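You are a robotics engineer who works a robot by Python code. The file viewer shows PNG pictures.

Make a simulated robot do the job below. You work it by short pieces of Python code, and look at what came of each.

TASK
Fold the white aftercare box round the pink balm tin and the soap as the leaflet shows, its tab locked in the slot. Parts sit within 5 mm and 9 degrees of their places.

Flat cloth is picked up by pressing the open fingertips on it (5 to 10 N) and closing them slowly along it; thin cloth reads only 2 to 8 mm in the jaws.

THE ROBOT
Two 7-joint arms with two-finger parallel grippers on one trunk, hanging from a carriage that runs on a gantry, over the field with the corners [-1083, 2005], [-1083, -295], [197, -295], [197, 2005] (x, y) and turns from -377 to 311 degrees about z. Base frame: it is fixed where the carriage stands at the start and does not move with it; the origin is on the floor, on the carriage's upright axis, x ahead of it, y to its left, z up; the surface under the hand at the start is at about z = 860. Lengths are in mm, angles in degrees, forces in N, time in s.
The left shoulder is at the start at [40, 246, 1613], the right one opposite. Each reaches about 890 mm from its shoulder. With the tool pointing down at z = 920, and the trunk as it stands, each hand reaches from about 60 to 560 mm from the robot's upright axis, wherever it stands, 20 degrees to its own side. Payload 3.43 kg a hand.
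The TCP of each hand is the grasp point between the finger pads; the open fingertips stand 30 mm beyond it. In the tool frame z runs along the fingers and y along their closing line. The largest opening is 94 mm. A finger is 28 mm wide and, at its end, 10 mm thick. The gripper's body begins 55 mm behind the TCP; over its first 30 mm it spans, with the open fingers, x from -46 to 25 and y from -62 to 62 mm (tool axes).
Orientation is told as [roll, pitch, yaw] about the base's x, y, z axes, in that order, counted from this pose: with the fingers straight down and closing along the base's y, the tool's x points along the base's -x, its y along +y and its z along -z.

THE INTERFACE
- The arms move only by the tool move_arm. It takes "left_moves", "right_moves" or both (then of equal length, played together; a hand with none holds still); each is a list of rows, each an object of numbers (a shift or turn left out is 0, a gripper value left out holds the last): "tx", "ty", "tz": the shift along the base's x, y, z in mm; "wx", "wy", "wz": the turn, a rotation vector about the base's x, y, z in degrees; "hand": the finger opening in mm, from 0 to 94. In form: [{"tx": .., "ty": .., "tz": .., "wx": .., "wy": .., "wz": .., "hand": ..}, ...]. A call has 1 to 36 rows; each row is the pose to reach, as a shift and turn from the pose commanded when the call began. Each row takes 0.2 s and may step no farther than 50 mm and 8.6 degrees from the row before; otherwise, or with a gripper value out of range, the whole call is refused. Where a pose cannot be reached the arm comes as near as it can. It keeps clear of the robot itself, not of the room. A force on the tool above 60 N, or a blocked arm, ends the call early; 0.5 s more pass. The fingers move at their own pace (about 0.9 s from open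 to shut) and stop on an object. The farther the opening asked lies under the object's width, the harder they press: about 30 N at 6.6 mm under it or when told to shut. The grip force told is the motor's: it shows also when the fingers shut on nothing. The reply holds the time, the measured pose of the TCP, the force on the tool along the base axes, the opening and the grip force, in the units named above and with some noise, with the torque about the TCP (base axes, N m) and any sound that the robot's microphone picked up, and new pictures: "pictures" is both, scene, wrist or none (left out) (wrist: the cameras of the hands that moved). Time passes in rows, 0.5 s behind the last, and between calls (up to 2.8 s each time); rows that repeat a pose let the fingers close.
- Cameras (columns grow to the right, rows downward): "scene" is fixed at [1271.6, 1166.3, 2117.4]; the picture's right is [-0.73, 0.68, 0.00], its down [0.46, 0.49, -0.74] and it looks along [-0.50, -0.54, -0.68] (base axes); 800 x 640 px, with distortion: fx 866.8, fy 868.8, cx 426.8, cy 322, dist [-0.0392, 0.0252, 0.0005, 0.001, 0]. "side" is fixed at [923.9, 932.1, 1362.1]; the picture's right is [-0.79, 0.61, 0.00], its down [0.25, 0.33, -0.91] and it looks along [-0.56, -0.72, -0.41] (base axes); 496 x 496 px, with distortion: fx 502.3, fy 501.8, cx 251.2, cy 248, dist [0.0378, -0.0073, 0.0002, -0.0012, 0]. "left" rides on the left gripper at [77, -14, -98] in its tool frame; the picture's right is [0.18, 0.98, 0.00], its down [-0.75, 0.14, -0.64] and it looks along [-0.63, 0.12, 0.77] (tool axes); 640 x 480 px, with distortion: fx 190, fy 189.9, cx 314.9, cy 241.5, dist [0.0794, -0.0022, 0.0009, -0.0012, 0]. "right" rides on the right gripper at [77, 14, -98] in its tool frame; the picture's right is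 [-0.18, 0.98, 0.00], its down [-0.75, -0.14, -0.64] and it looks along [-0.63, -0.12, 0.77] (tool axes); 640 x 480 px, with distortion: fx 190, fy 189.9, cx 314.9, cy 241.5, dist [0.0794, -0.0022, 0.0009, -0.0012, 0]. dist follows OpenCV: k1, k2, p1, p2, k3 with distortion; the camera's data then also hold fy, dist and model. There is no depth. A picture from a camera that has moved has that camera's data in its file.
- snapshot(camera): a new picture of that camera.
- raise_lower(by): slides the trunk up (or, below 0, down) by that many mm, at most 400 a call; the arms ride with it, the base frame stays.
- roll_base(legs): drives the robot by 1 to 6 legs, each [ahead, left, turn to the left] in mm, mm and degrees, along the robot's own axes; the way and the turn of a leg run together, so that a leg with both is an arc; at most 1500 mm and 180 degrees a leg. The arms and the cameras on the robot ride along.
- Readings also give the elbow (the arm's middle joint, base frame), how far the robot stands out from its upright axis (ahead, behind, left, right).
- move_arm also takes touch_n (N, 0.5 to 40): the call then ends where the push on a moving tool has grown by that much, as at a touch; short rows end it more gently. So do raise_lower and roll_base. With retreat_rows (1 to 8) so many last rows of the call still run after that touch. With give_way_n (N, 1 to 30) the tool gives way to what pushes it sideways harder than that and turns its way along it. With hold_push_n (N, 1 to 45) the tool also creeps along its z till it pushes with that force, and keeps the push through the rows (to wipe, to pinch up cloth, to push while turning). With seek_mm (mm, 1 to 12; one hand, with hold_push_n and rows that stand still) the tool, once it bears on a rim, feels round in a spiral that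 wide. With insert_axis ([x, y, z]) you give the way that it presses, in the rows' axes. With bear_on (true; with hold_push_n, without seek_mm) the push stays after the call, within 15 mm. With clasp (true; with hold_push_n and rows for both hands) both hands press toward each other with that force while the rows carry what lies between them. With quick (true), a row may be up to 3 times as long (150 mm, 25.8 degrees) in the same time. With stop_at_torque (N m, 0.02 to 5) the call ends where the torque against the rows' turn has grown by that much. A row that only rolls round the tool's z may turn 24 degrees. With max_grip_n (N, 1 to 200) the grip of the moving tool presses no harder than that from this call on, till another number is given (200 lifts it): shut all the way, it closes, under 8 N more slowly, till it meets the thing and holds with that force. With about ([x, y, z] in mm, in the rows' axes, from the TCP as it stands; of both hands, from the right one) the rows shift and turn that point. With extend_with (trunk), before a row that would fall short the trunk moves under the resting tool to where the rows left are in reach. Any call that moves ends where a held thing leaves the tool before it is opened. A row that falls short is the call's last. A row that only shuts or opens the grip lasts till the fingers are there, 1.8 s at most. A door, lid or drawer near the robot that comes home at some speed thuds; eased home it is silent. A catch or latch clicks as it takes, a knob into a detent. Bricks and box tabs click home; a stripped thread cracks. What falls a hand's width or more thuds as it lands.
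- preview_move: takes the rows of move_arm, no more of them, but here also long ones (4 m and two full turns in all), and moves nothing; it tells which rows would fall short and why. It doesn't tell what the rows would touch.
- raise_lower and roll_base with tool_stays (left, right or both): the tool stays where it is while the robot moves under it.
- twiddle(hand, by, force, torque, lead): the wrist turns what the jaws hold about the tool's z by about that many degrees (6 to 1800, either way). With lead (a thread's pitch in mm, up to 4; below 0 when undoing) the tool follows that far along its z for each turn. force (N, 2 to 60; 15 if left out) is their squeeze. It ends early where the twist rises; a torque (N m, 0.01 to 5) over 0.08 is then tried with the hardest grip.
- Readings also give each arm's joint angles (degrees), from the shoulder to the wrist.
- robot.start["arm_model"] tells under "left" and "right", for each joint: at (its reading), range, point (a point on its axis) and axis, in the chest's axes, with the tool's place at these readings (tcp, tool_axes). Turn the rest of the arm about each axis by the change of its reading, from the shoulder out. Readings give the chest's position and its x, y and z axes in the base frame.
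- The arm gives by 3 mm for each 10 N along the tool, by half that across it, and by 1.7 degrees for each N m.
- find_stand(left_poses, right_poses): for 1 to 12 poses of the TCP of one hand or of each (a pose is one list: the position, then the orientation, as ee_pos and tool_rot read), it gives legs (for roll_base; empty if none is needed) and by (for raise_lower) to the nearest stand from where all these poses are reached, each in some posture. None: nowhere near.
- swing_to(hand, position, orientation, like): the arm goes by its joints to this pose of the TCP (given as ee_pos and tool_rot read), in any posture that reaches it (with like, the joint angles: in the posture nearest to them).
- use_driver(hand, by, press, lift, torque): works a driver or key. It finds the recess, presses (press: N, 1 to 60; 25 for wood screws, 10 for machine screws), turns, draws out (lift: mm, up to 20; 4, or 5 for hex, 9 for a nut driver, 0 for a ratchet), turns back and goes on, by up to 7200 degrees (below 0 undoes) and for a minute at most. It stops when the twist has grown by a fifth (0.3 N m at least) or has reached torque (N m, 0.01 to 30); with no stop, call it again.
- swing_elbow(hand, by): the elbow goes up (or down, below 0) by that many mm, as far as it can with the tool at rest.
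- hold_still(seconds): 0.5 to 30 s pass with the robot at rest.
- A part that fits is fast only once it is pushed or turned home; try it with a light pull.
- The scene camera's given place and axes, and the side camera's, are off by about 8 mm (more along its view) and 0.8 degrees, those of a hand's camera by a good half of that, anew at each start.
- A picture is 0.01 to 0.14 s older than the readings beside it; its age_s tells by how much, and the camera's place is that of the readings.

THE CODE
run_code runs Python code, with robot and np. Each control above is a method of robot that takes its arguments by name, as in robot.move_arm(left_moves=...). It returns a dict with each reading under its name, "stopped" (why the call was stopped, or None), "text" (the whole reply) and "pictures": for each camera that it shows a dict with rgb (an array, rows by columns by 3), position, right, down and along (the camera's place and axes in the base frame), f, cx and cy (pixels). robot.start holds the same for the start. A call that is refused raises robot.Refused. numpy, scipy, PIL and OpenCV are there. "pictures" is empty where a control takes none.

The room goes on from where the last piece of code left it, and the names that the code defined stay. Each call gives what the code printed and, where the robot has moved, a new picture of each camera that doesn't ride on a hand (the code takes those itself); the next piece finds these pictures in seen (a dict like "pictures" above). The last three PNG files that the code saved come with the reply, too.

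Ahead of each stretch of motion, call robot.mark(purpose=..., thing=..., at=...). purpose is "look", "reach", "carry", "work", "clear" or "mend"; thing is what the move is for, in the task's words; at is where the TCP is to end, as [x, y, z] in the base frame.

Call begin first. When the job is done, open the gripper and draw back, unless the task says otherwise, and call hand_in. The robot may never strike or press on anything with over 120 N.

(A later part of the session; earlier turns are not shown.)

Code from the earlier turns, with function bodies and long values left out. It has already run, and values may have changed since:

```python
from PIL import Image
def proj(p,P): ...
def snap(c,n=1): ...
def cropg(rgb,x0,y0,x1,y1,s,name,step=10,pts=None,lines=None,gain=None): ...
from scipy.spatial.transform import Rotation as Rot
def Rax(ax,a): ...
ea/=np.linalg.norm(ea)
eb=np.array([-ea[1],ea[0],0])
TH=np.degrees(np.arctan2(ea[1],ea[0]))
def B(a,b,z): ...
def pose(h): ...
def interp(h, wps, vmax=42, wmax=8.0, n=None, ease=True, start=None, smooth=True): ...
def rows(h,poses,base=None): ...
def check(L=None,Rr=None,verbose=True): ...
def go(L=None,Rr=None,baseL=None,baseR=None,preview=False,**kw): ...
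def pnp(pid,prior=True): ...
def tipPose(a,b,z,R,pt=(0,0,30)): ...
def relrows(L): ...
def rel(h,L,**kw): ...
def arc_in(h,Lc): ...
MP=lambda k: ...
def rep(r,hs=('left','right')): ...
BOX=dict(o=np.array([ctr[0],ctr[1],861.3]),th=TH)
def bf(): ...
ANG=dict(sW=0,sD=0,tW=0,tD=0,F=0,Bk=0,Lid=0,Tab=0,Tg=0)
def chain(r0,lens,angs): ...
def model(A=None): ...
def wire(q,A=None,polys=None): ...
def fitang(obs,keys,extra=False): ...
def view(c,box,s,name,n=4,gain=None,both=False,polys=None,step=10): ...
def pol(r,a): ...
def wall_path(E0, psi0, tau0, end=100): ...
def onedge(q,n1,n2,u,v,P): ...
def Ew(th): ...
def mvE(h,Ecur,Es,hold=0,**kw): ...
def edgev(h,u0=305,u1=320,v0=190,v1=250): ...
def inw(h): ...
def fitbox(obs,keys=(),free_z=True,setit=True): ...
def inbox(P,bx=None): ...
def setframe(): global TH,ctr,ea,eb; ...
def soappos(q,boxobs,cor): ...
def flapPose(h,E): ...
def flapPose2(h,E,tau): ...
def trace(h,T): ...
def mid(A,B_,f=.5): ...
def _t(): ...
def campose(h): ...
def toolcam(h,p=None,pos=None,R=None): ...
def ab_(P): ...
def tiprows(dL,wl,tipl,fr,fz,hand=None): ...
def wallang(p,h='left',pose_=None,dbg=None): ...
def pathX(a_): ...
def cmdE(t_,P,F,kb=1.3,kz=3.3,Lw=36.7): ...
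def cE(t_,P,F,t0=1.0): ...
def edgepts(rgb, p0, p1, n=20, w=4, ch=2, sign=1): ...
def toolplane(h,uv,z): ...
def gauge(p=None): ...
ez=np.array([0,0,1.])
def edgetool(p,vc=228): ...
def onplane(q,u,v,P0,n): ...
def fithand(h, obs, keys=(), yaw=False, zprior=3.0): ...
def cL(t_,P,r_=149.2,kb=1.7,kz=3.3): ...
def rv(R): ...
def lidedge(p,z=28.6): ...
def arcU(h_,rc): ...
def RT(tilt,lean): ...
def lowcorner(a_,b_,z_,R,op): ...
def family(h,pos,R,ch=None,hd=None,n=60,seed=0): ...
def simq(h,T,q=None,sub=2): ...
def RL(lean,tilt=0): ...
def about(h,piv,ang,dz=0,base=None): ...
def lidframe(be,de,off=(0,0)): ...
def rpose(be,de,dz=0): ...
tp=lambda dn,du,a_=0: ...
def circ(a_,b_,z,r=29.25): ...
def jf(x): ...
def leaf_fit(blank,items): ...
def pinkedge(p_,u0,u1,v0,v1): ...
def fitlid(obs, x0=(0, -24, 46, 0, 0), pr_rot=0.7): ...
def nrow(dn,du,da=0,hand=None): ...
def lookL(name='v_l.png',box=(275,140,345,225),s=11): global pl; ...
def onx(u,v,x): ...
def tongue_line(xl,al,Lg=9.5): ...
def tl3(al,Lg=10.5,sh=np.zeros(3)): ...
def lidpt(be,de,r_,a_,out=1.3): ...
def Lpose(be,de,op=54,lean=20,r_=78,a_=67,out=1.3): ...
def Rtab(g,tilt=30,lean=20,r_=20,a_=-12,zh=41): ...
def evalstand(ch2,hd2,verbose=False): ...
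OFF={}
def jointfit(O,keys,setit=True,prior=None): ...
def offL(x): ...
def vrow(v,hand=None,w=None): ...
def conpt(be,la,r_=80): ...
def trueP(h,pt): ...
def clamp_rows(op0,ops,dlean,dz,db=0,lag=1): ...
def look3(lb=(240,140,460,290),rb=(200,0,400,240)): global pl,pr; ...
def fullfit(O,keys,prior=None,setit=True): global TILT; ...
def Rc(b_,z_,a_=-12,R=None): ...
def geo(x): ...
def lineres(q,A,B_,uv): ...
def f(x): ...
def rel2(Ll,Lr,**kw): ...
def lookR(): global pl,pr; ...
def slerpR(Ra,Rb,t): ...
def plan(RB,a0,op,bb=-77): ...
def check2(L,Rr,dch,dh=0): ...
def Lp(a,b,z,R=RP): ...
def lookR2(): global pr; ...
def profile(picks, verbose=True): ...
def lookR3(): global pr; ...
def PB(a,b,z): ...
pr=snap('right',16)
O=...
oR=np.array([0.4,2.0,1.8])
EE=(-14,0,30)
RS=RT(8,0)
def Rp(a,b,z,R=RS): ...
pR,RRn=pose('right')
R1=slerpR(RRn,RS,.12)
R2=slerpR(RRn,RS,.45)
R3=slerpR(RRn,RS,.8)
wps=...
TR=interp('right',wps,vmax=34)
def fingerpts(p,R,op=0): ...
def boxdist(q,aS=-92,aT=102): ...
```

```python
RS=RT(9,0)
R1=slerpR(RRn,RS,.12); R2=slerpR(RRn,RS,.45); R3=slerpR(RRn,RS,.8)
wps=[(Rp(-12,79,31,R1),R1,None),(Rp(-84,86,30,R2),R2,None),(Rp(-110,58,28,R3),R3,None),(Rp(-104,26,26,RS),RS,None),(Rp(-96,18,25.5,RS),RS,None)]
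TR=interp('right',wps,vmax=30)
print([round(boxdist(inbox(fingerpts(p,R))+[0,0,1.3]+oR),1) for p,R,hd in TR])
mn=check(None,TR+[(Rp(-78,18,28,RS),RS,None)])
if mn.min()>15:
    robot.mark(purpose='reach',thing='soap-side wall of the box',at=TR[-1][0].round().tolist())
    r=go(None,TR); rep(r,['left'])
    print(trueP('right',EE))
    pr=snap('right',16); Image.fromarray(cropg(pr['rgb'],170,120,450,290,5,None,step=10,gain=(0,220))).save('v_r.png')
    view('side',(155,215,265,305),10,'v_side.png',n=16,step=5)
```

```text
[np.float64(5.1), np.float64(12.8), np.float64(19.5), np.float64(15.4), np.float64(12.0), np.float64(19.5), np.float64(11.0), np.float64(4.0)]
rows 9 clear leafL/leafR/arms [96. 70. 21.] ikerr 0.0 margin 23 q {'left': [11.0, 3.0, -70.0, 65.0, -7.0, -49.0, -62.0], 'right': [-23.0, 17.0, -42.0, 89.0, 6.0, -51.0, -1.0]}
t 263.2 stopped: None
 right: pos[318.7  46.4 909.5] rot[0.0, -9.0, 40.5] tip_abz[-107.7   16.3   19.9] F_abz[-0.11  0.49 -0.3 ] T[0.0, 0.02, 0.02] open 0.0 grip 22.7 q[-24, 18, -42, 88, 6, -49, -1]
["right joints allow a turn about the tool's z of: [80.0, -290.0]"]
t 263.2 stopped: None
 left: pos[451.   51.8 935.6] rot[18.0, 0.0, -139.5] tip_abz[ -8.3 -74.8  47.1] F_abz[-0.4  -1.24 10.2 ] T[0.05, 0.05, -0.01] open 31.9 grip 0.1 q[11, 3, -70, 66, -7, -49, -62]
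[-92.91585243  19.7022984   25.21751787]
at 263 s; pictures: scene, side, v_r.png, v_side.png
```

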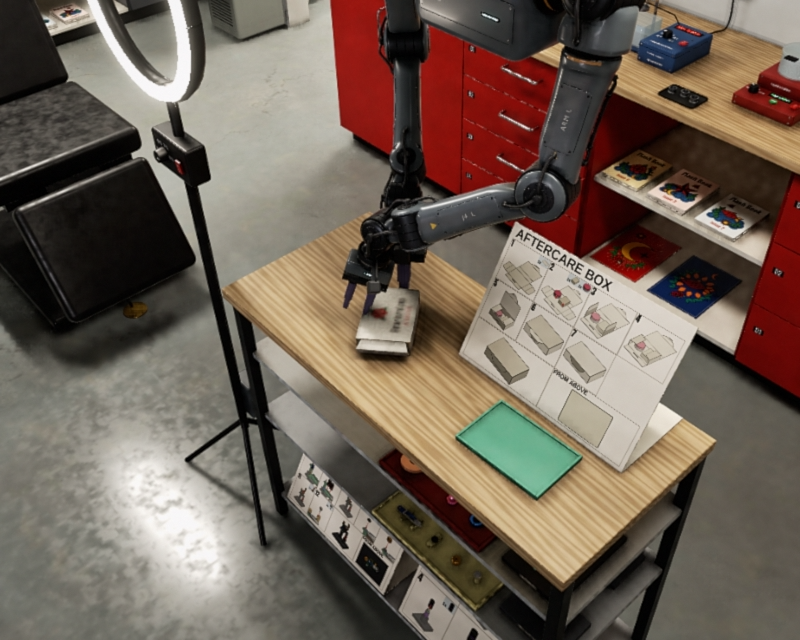

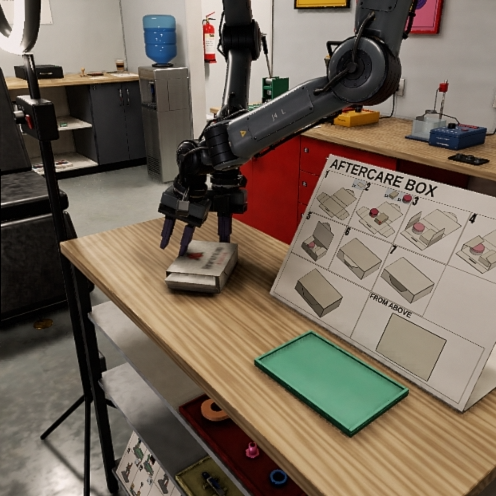

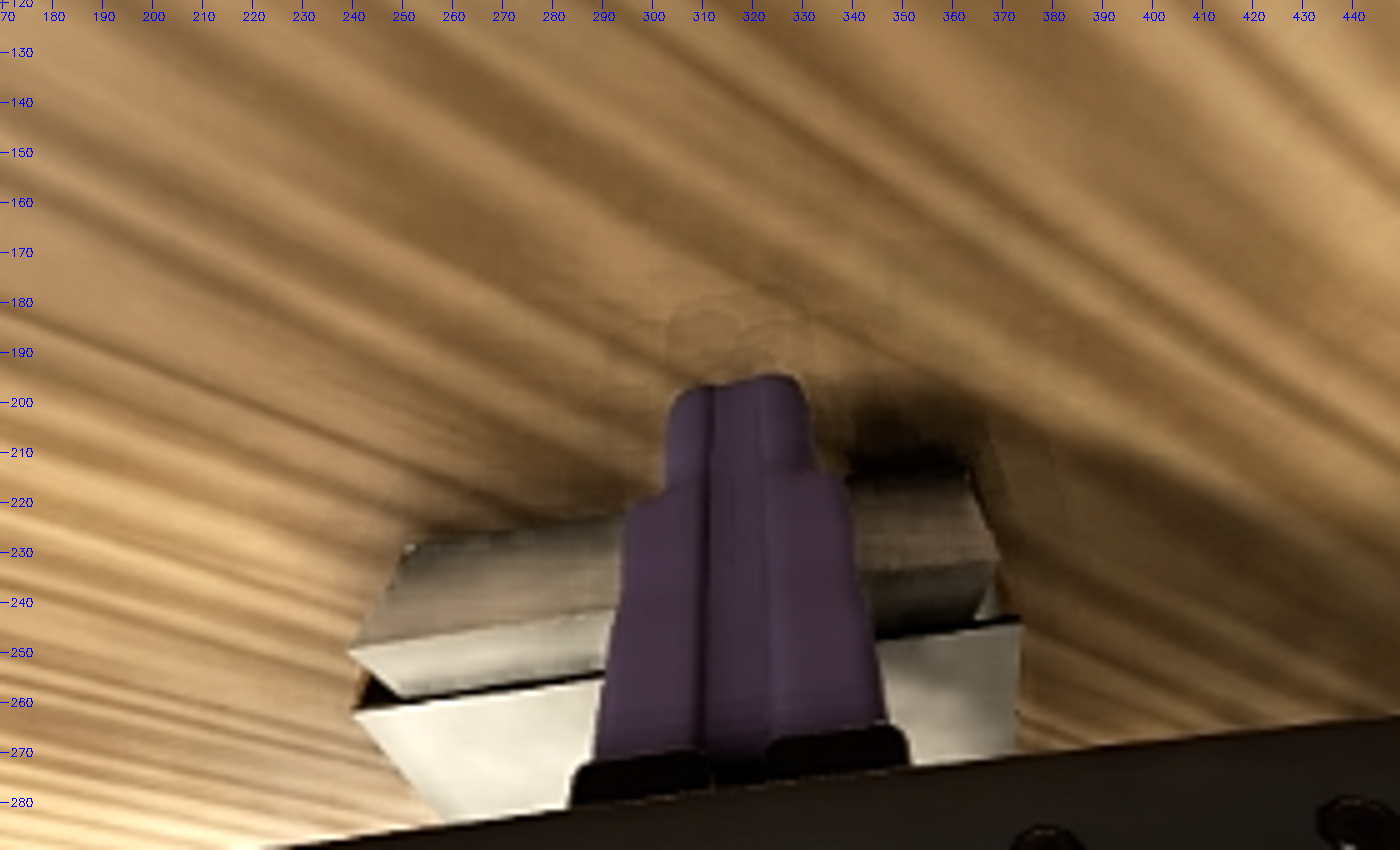

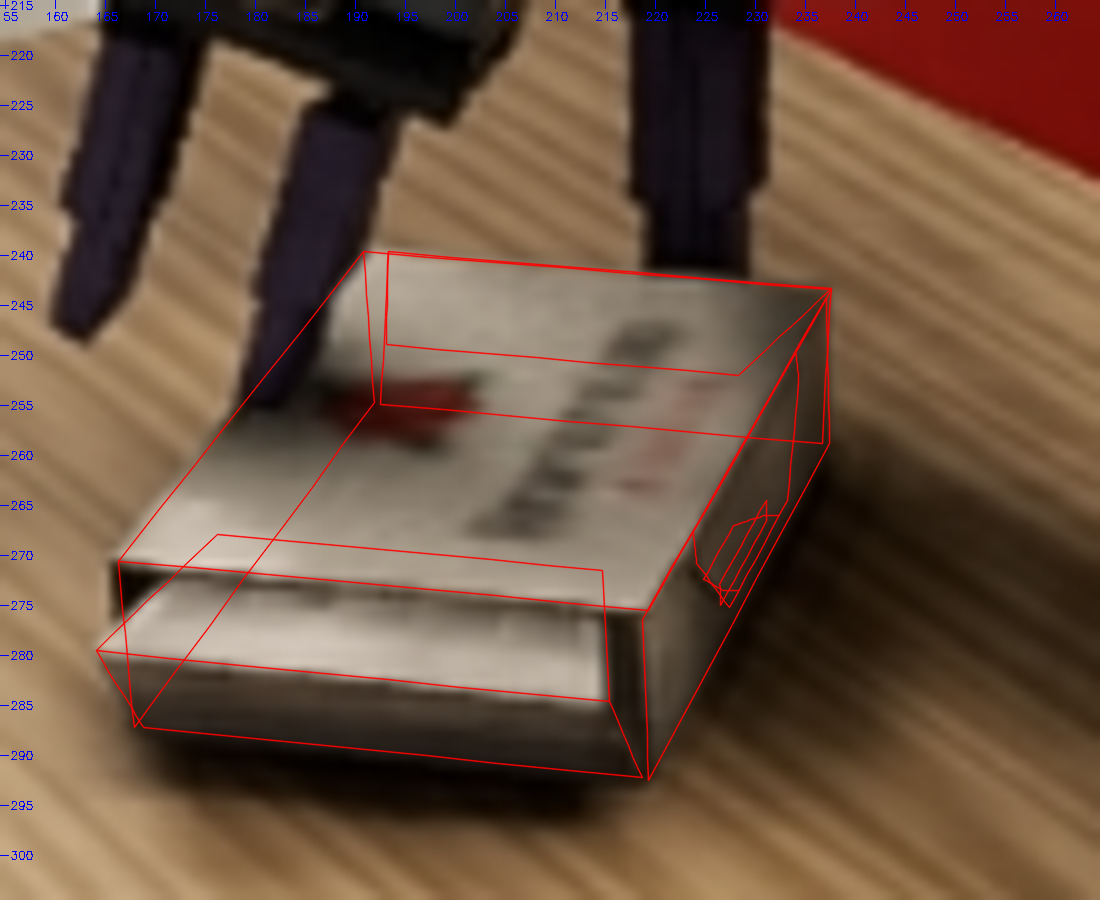

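```python
O={'right':[('s0B',251,228.5),('s1B',239.5,250),('b1S',240.5,262),('s0F',363,214),('s1F',369,231),('b2S',373.5,244)],
'side':[('b1T',165.7,270.7),('b2T',218.8,275.7),('t1B',164,279.7),('t1F',215,284.8),('f0T',219.5,292.5),('b1S',191,239.5)],
'scene':[('b1T',355.3,338),('b2T',409.5,342),('t1B',355.5,348.5),('t1F',407.3,352.7)]}
P=fullfit(O,['sW','tW','Bk','Lid'],prior={'Lid':1},setit=True)
print(trueP('right',EE),TH)
```

```text
{'sW': (71.9, 1.0), 'tW': (53.1, 1.2), 'Bk': (88.6, 0.6), 'Lid': (91.4, 0.6)} box a,b,yaw,z,rot_a,rot_b [ 0.1  0.  -0.3  0.4  0.2  0.2]
corner lift {'f0S': np.float64(0.9), 'f0T': np.float64(0.3), 'b0S': np.float64(0.5), 'b0T': np.float64(-0.1)}
right offset [ 2.6  1.3  2.8  0.2 -0.2  0.2]
res [ 2.2 -2.1] rms 0.62
in base frame: {'f1T': [54.3, 38.0], 'b2T': [55.3, 39.8], 'b1T': [-55.7, 39.8], 'tb2T': [57.5, 12.9], 'tg2T': [48.5, 12.2]}
[-91.38556223  17.02842774  24.95658455] 40.171701451889504
at 263 s; pictures: none, as the robot has not moved
```

```python
robot.mark(purpose='work',thing='push the soap-side wall upright',at=(pose('right')[0]+12.5*ea+1.8*ez).round().tolist())
r=rel('right',[(2.5,0,0.4,None,None),(5.5,0,1.1,None,None),(8.5,0,1.6,None,None),(11,0,1.85,None,None),(12.5,0,1.9,None,None),(12.5,0,1.9,None,None),(12.5,0,1.9,None,None)])
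pr=snap('right',16); Image.fromarray(cropg(pr['rgb'],210,170,400,280,7,None,step=10,gain=(0,200))).save('v_r.png')
view('side',(155,215,265,305),10,'v_side.png',n=16,step=5)
```

```text
t 264.7 stopped: None
 left: pos[450.9  51.8 935.6] rot[18.0, 0.0, -139.5] tip_abz[ -8.  -74.8  47.1] Fm_abz[ 0.52 -1.15  9.16] T[0.09, 0.08, 0.01] open 31.9 grip 0.1 q[11, 3, -70, 66, -7, -49, -62]
 right: pos[326.9  55.5 912.6] rot[0.0, -9.0, 40.5] tip_abz[-95.8  17.3  23. ] Fm_abz[-0.24 -0.06  0.12] T[-0.03, 0.04, -0.01] open 0.0 grip 23.1 q[-23, 17, -42, 88, 7, -51, -1]
at 265 s; pictures: scene, side, v_r.png, v_side.png
```

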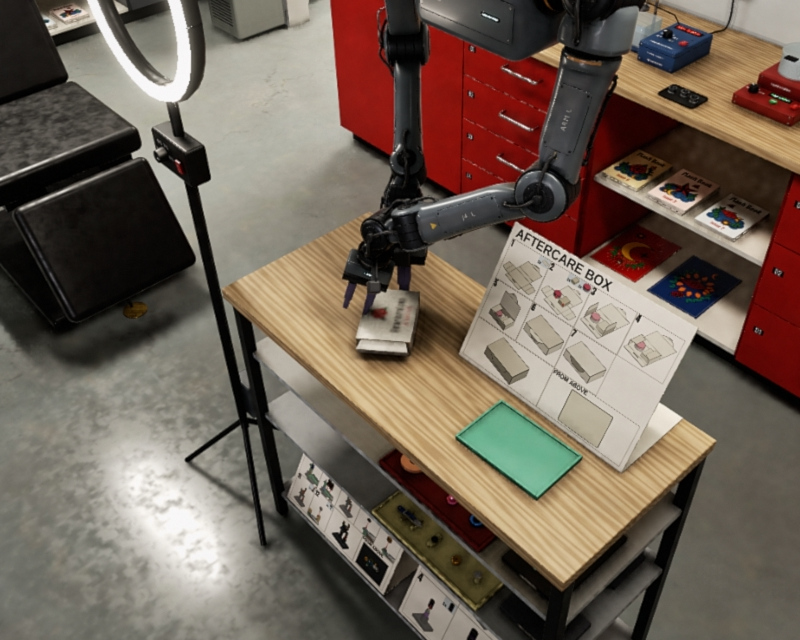

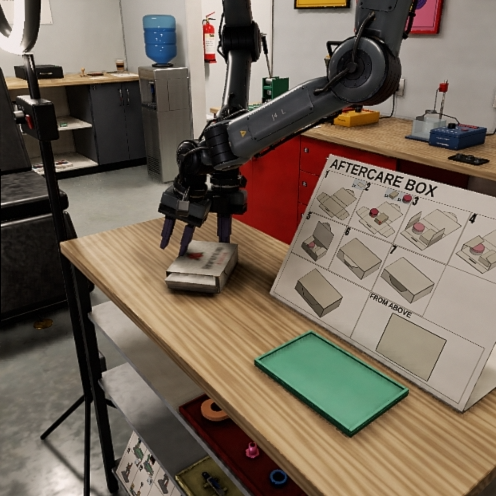

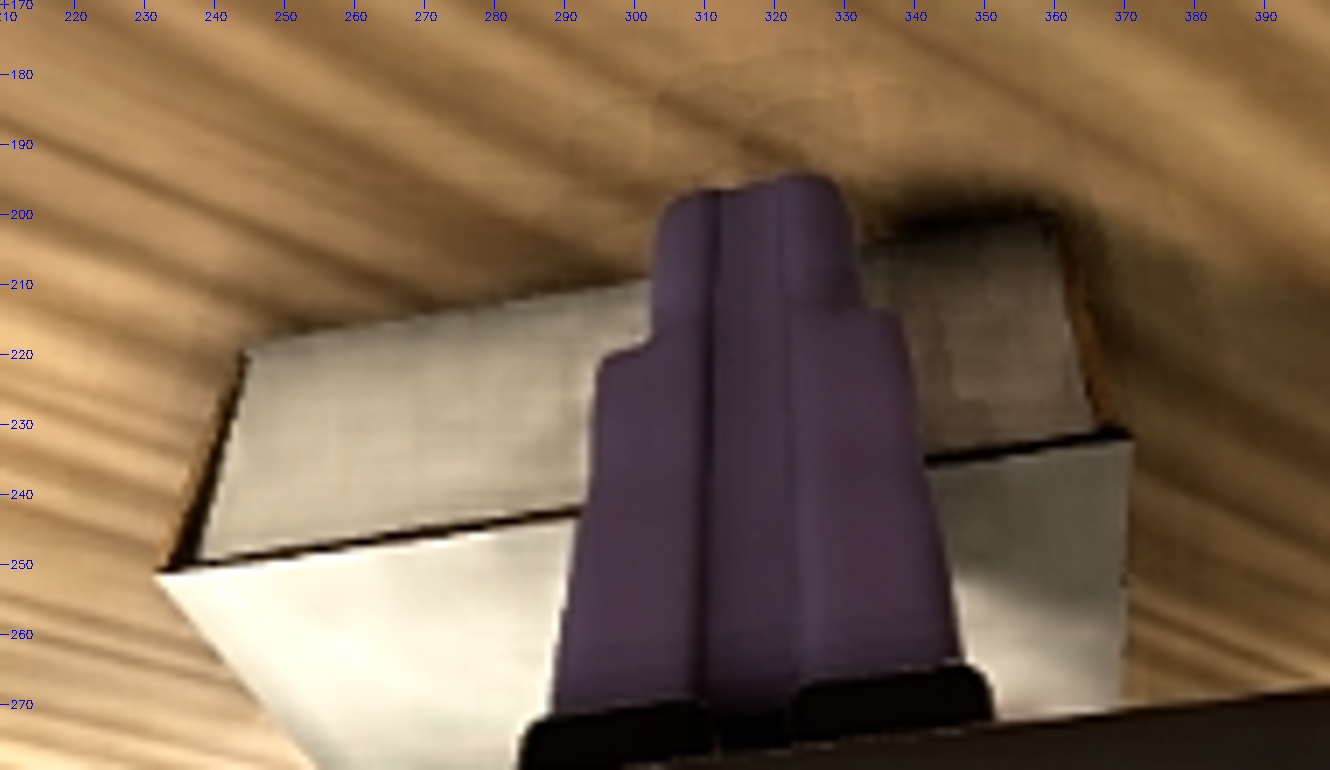

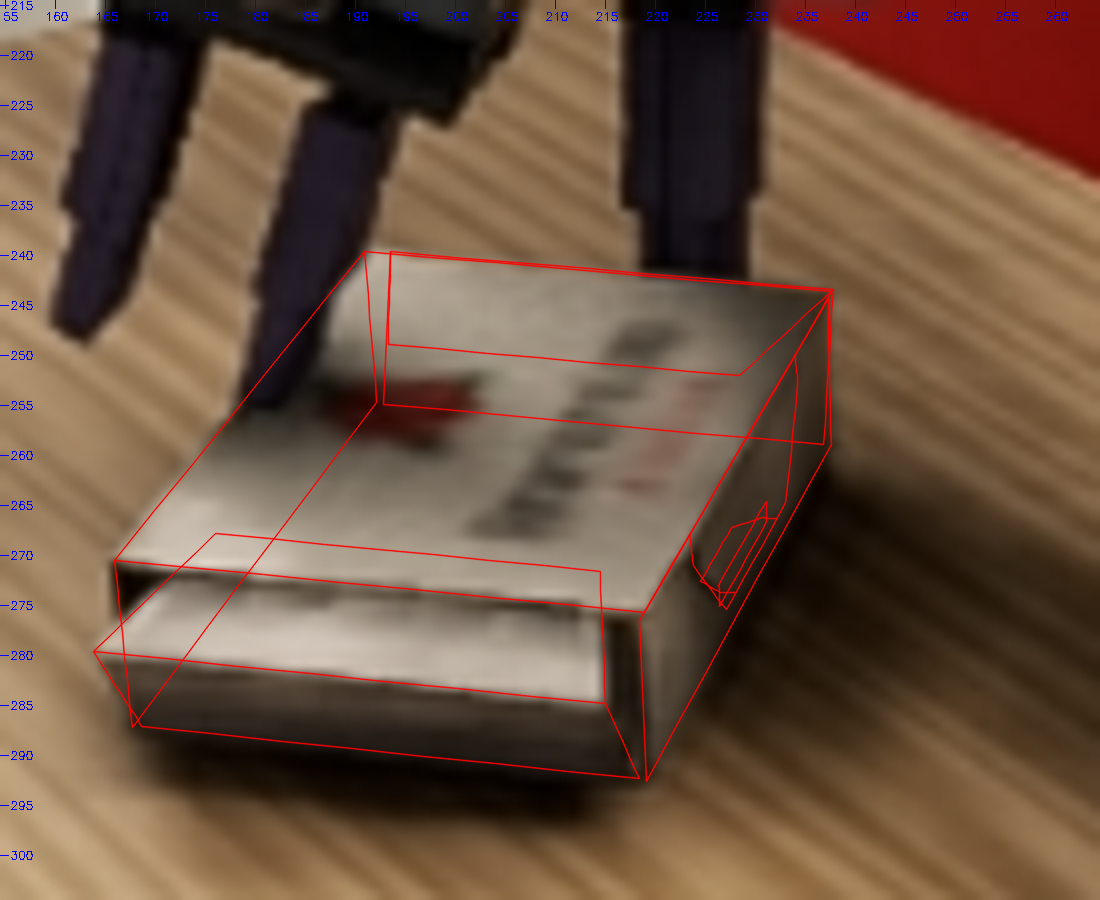

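```python
pr=snap('right',48)
a_=cropg(pr['rgb'],226,212,256,256,22,None,step=2,gain=(0,200)); b_=cropg(pr['rgb'],348,194,378,238,22,None,step=2,gain=(0,130))
Image.fromarray(np.hstack([a_,b_])).save('v_r.png')
pos,R=pose('right'); o=OFF['right']; q=toolcam('right',None,pos+o[0]*ea+o[1]*eb+o[2]*ez,Rot.from_rotvec(np.radians(o[3:])).as_matrix()@R)
print('lid corners',proj(q,B(-80,-56.3,40.4)).round(1),proj(q,B(-80,55.3,40.4)).round(1))
for W in(85,90,95,100):
    w=np.radians(W); 
    print(W,[proj(q,B(-79.3-r_*np.cos(w)-0.65*np.sin(w),b,1.3+r_*np.sin(w))).round(1).tolist() for b in(-53,53) for r_ in(0,30,36)])
```

```text
lid corners [231.5 250.3] [371.4 230.6]
85 [[245.7, 217.6], [236.7, 239.2], [234.5, 244.3], [358.9, 199.6], [365.8, 220.3], [367.4, 225.1]]
90 [[245.7, 217.6], [238.2, 241.4], [236.4, 246.9], [358.9, 199.6], [365.7, 222.8], [367.3, 228.2]]
95 [[245.7, 217.6], [239.7, 243.3], [238.3, 249.1], [358.9, 199.6], [365.6, 225.1], [367.2, 230.9]]
100 [[245.7, 217.6], [241.2, 244.9], [240.2, 251.0], [358.9, 199.6], [365.5, 227.1], [367.0, 233.2]]
at 265 s; pictures: v_r.png
```

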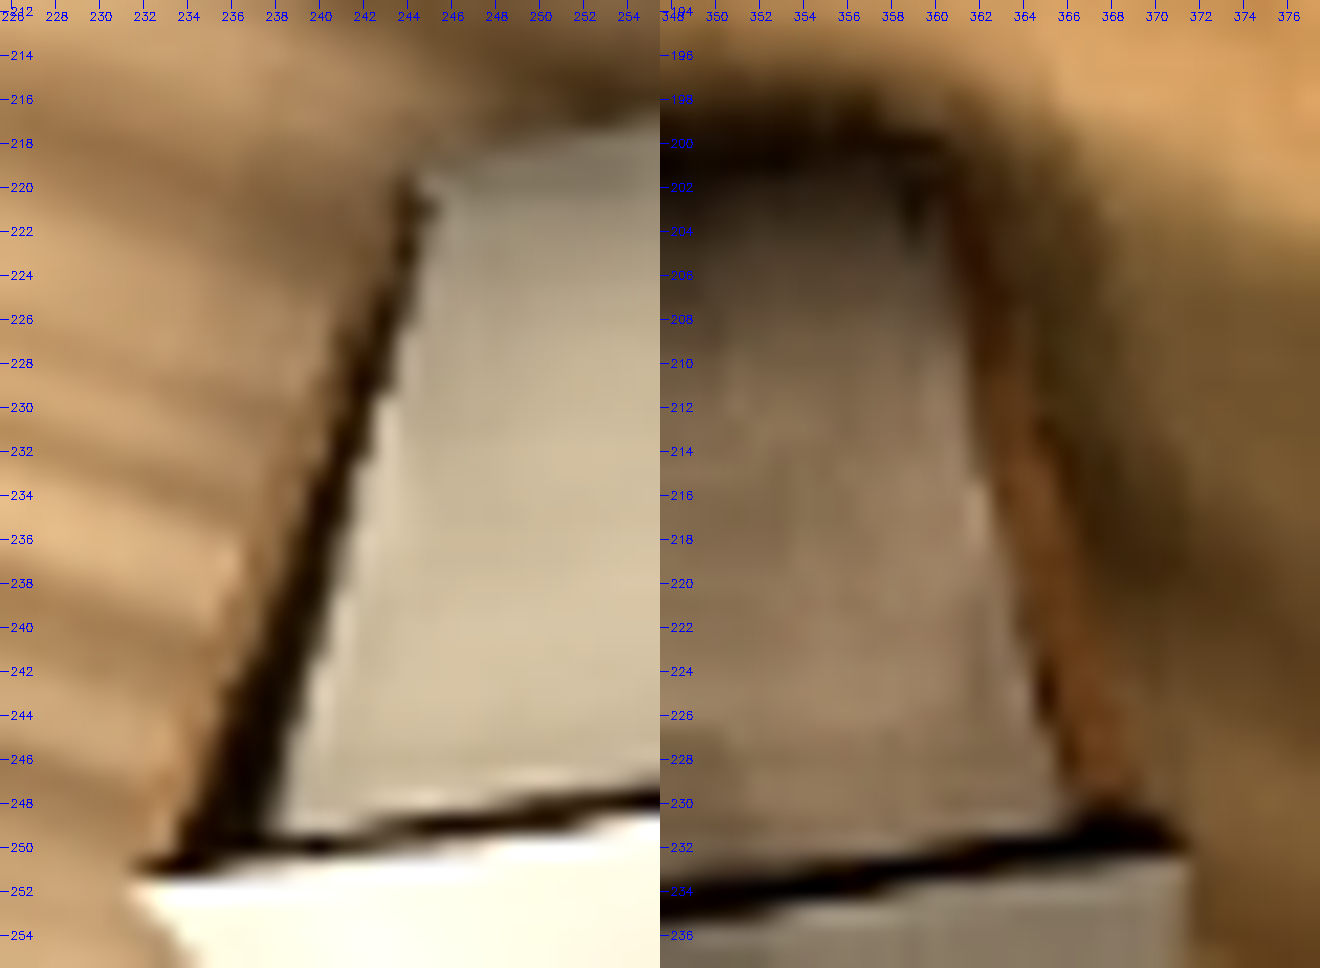

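```python
oL=np.array([2.6,1.2,2.0]); RTn=RL(10,2)
def Le(a,b,z,R=RTn): return tipPose(a-oL[0],b-oL[1],z-oL[2],R,EE)
pL,RLn=pose('left'); print('E now',(inbox(pL+RLn@np.array(EE))+[0,0,1.3]+oL).round(1))
st=[(pL+[0,0,2.5],RLn,None),(pL+[0,0,7],RLn,None)]
Ra=slerpR(RLn,RTn,.5)
wps=[(Le(0,-62,68,RLn),RLn,None),(Le(85,-18,64,Ra),Ra,None),(Le(113,2,40),RTn,None),(Le(107,6,15),RTn,None)]
TL=st+interp('left',wps,vmax=34,start=(pL+[0,0,7],RLn))
pR,RRn=pose('right'); piv=pR+RRn@np.array([-14,0,17.5])
TR=[]
for i in range(len(TL)):
    t=np.clip((i-3)/(len(TL)-5),0,1); Q=Rax(eb,8*t); TR.append((piv+Q@(pR-piv),Q@RRn,None))
print([round(float(boxdist(inbox(fingerpts(p,R,32))+[0,0,1.3]+oL,aS=-80)),1) for p,R,hd in TL])
mn=check(TL,TR); check(TL+[(Le(80,6,22),RTn,None)],TR)
print(robot.preview_move(left_moves=rows('left',TL,None),right_moves=rows('right',TR,None))['text'])
```

```text
E now [-19.4 -73.7  49.1]
[2.5, 7.0, 16.3, 19.0, 18.6, 17.5, 15.2, 10.3, 8.6, 5.0]
rows 10 clear leafL/leafR/arms [ 96. 155.  24.] ikerr 0.1 margin 26 q {'left': [12.0, 12.0, -55.0, 62.0, -26.0, -46.0, -64.0], 'right': [-20.0, 15.0, -43.0, 87.0, 7.0, -61.0, -2.0]}
rows 11 clear leafL/leafR/arms [ 96. 155.  24.] ikerr 0.1 margin 26 q {'left': [10.0, 12.0, -56.0, 66.0, -24.0, -49.0, -63.0], 'right': [-20.0, 15.0, -43.0, 87.0, 7.0, -61.0, -2.0]}
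every row is in reach
at 265 s; pictures: scene, side
```

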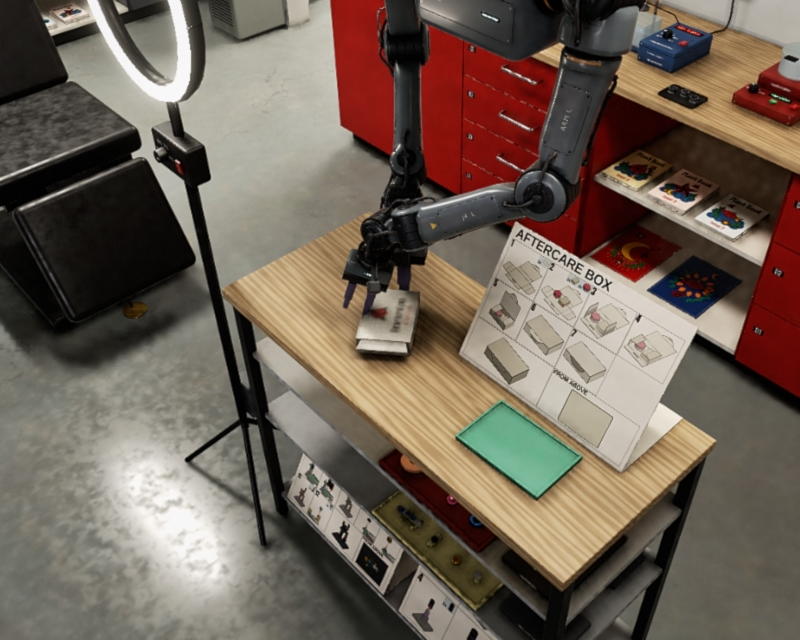

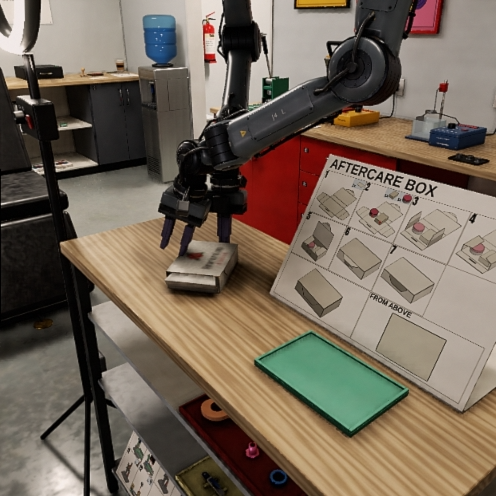

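```python
TL2=[(p+np.array([0,0,2.5 if i>0 else 0.0]),R,h_) for i,(p,R,h_) in enumerate(TL)]
robot.mark(purpose='reach',thing='tin-side wall of the box',at=TL[-1][0].round().tolist())
r=go(TL2,TR)
pr=snap('right',16); Image.fromarray(cropg(pr['rgb'],210,150,400,270,7,None,step=10,gain=(0,200))).save('v_r.png')
pl=snap('left',16); Image.fromarray(cropg(pl['rgb'],210,160,420,295,6,None,step=10)).save('v_l.png')
view('side',(145,215,265,305),9,'v_side.png',n=16,step=5)
```

```text
t 267.7 stopped: None
 left: pos[498.3 194.  899.5] rot[10.0, -1.7, -140.1] tip_abz[119.    7.3  10. ] F_abz[ 0.01 -0.92  0.3 ] T[0.01, 0.04, 0.01] open 32.7 grip 0.1 q[12, 12, -56, 62, -26, -46, -63]
 right: pos[328.   55.6 913.8] rot[0.2, -1.0, 40.5] tip_abz[-99.   16.7  23.8] F_abz[-0.18  0.41 -0.3 ] T[0.02, 0.01, 0.0] open 0.0 grip 22.9 q[-21, 15, -42, 87, 7, -61, -2]
["left joints allow a turn about the tool's z of: [190.0, -120.0]", "right joints allow a turn about the tool's z of: [80.0, -300.0]"]
at 268 s; pictures: scene, side, v_r.png, v_l.png, v_side.png
```

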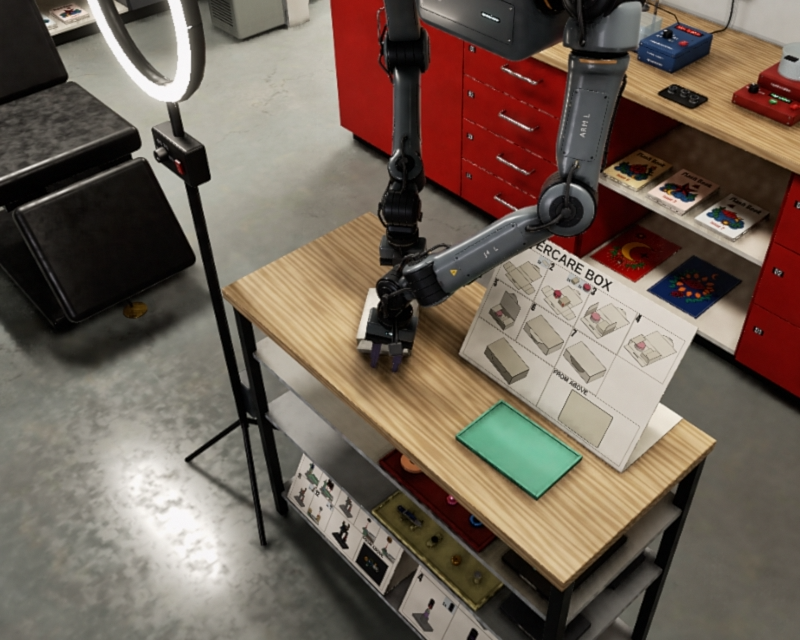

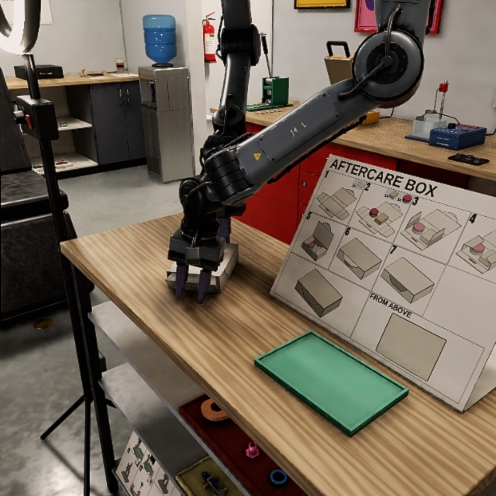

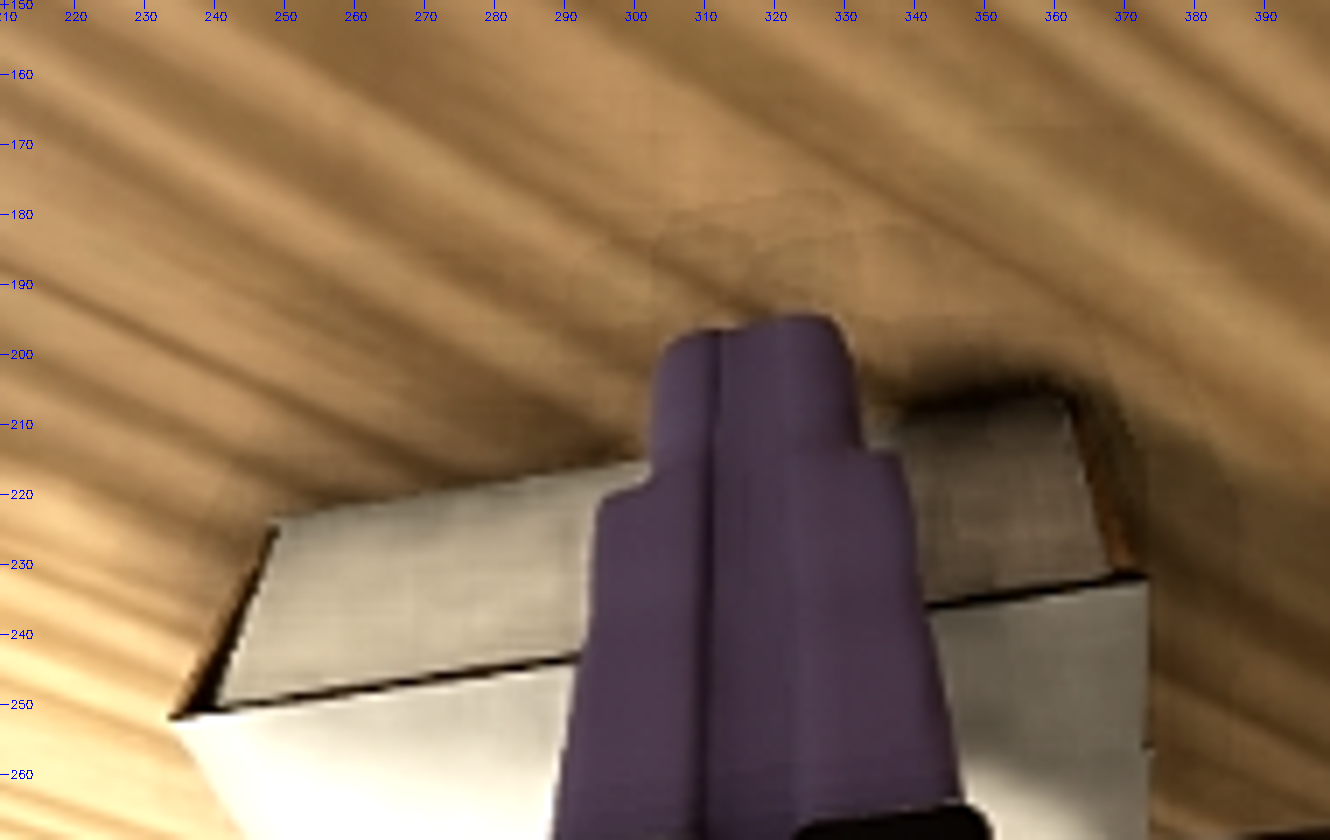

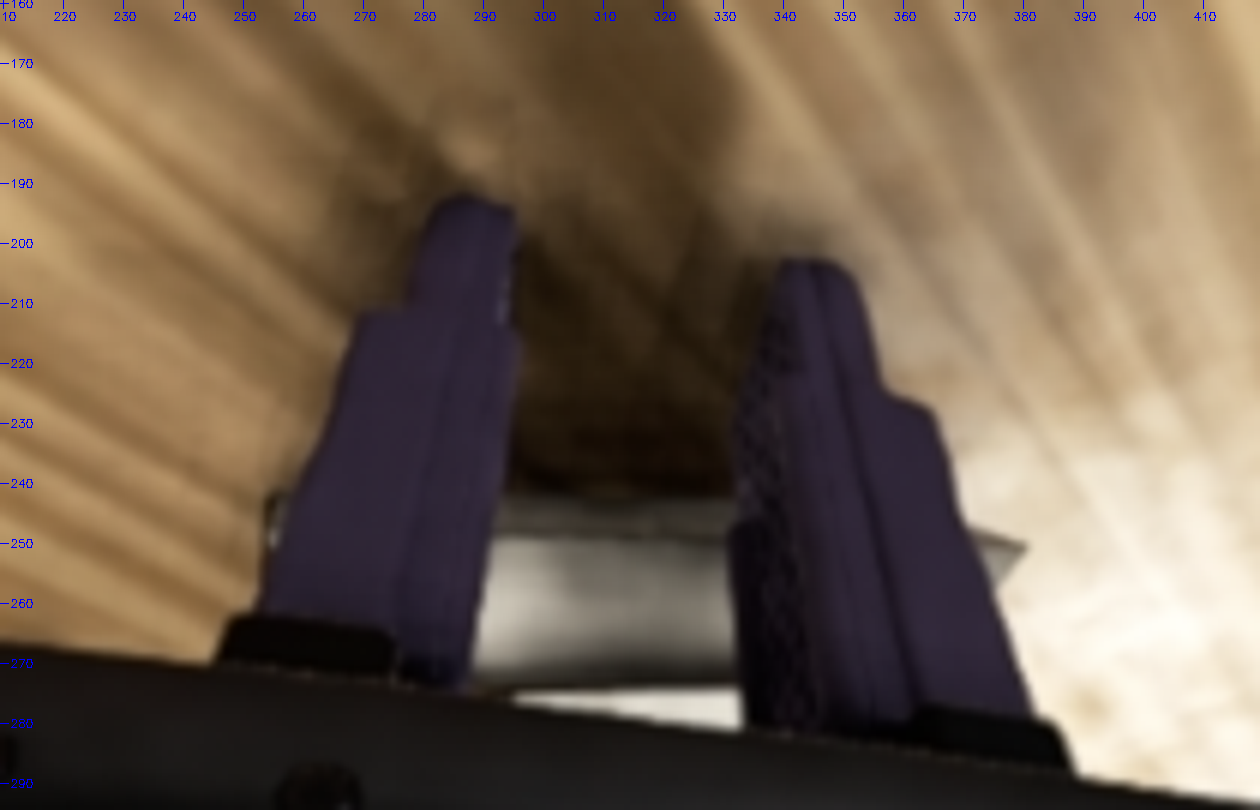

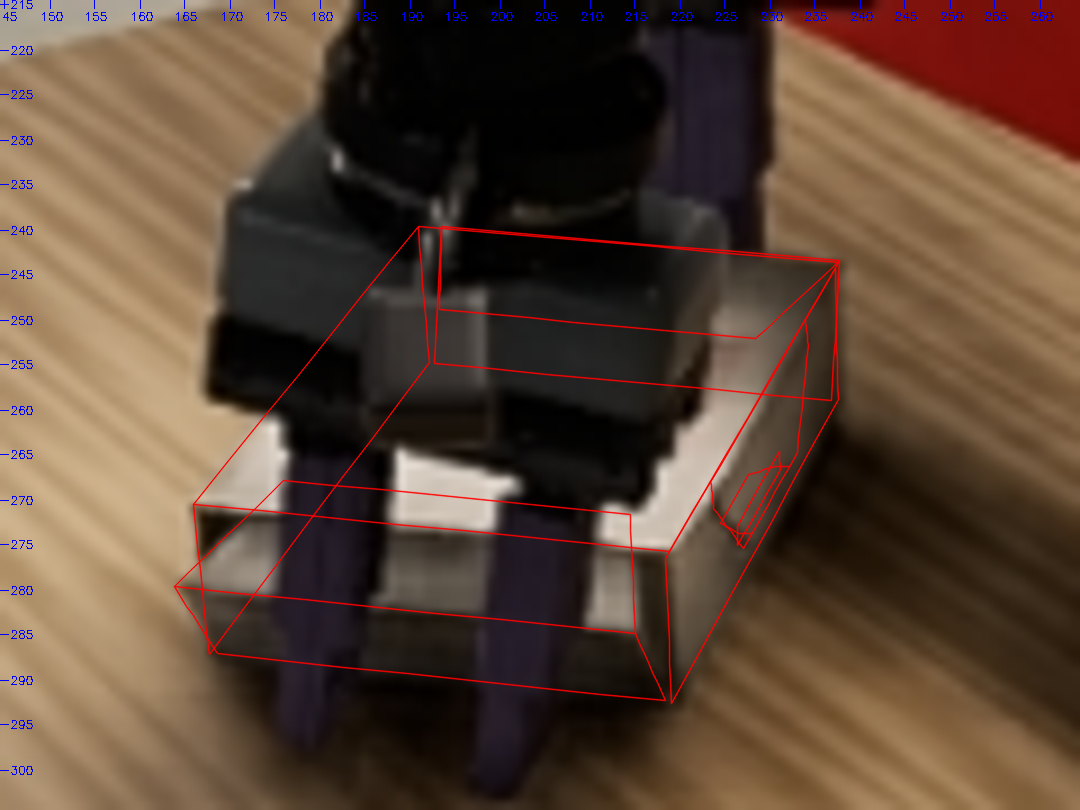

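```python
robot.mark(purpose='work',thing='push the tin-side wall upright',at=(pose('left')[0]-27*ea+7.8*ez).round().tolist())
r=rel('left',[(a,0,z,None,None) for a,z in((-3,0.2),(-6.5,0.8),(-10,2.9),(-14,4.8),(-18,6.3),(-22,7.3),(-25,7.7),(-27,7.8),(-27,7.8),(-27,7.8))])
pr=snap('right',16); Image.fromarray(cropg(pr['rgb'],210,170,400,270,7,None,step=10,gain=(0,200))).save('v_r.png')
pl=snap('left',16); Image.fromarray(cropg(pl['rgb'],230,180,400,280,8,None,step=10)).save('v_l.png')
ANG.update(sW=93,sD=87,tW=90,tD=90)
view('side',(145,235,245,305),11,'v_side.png',n=16,step=5)
```

```text
t 269.8 stopped: None
 left: pos[477.1 178.3 908.5] rot[10.0, -1.7, -140.0] tip_abz[92.6  9.  19. ] Fm_abz[0.68 0.08 0.  ] T[-0.03, -0.05, 0.02] open 32.7 grip 0.0 q[10, 12, -58, 66, -24, -49, -62]
 right: pos[328.1  55.7 913.7] rot[0.2, -1.0, 40.5] tip_abz[-98.9  16.7  23.7] Fm_abz[-0.03  0.31  0.05] T[0.02, -0.02, -0.01] open 0.0 grip 22.7 q[-21, 15, -42, 87, 7, -61, -2]
at 270 s; pictures: scene, side, v_r.png, v_l.png, v_side.png
```

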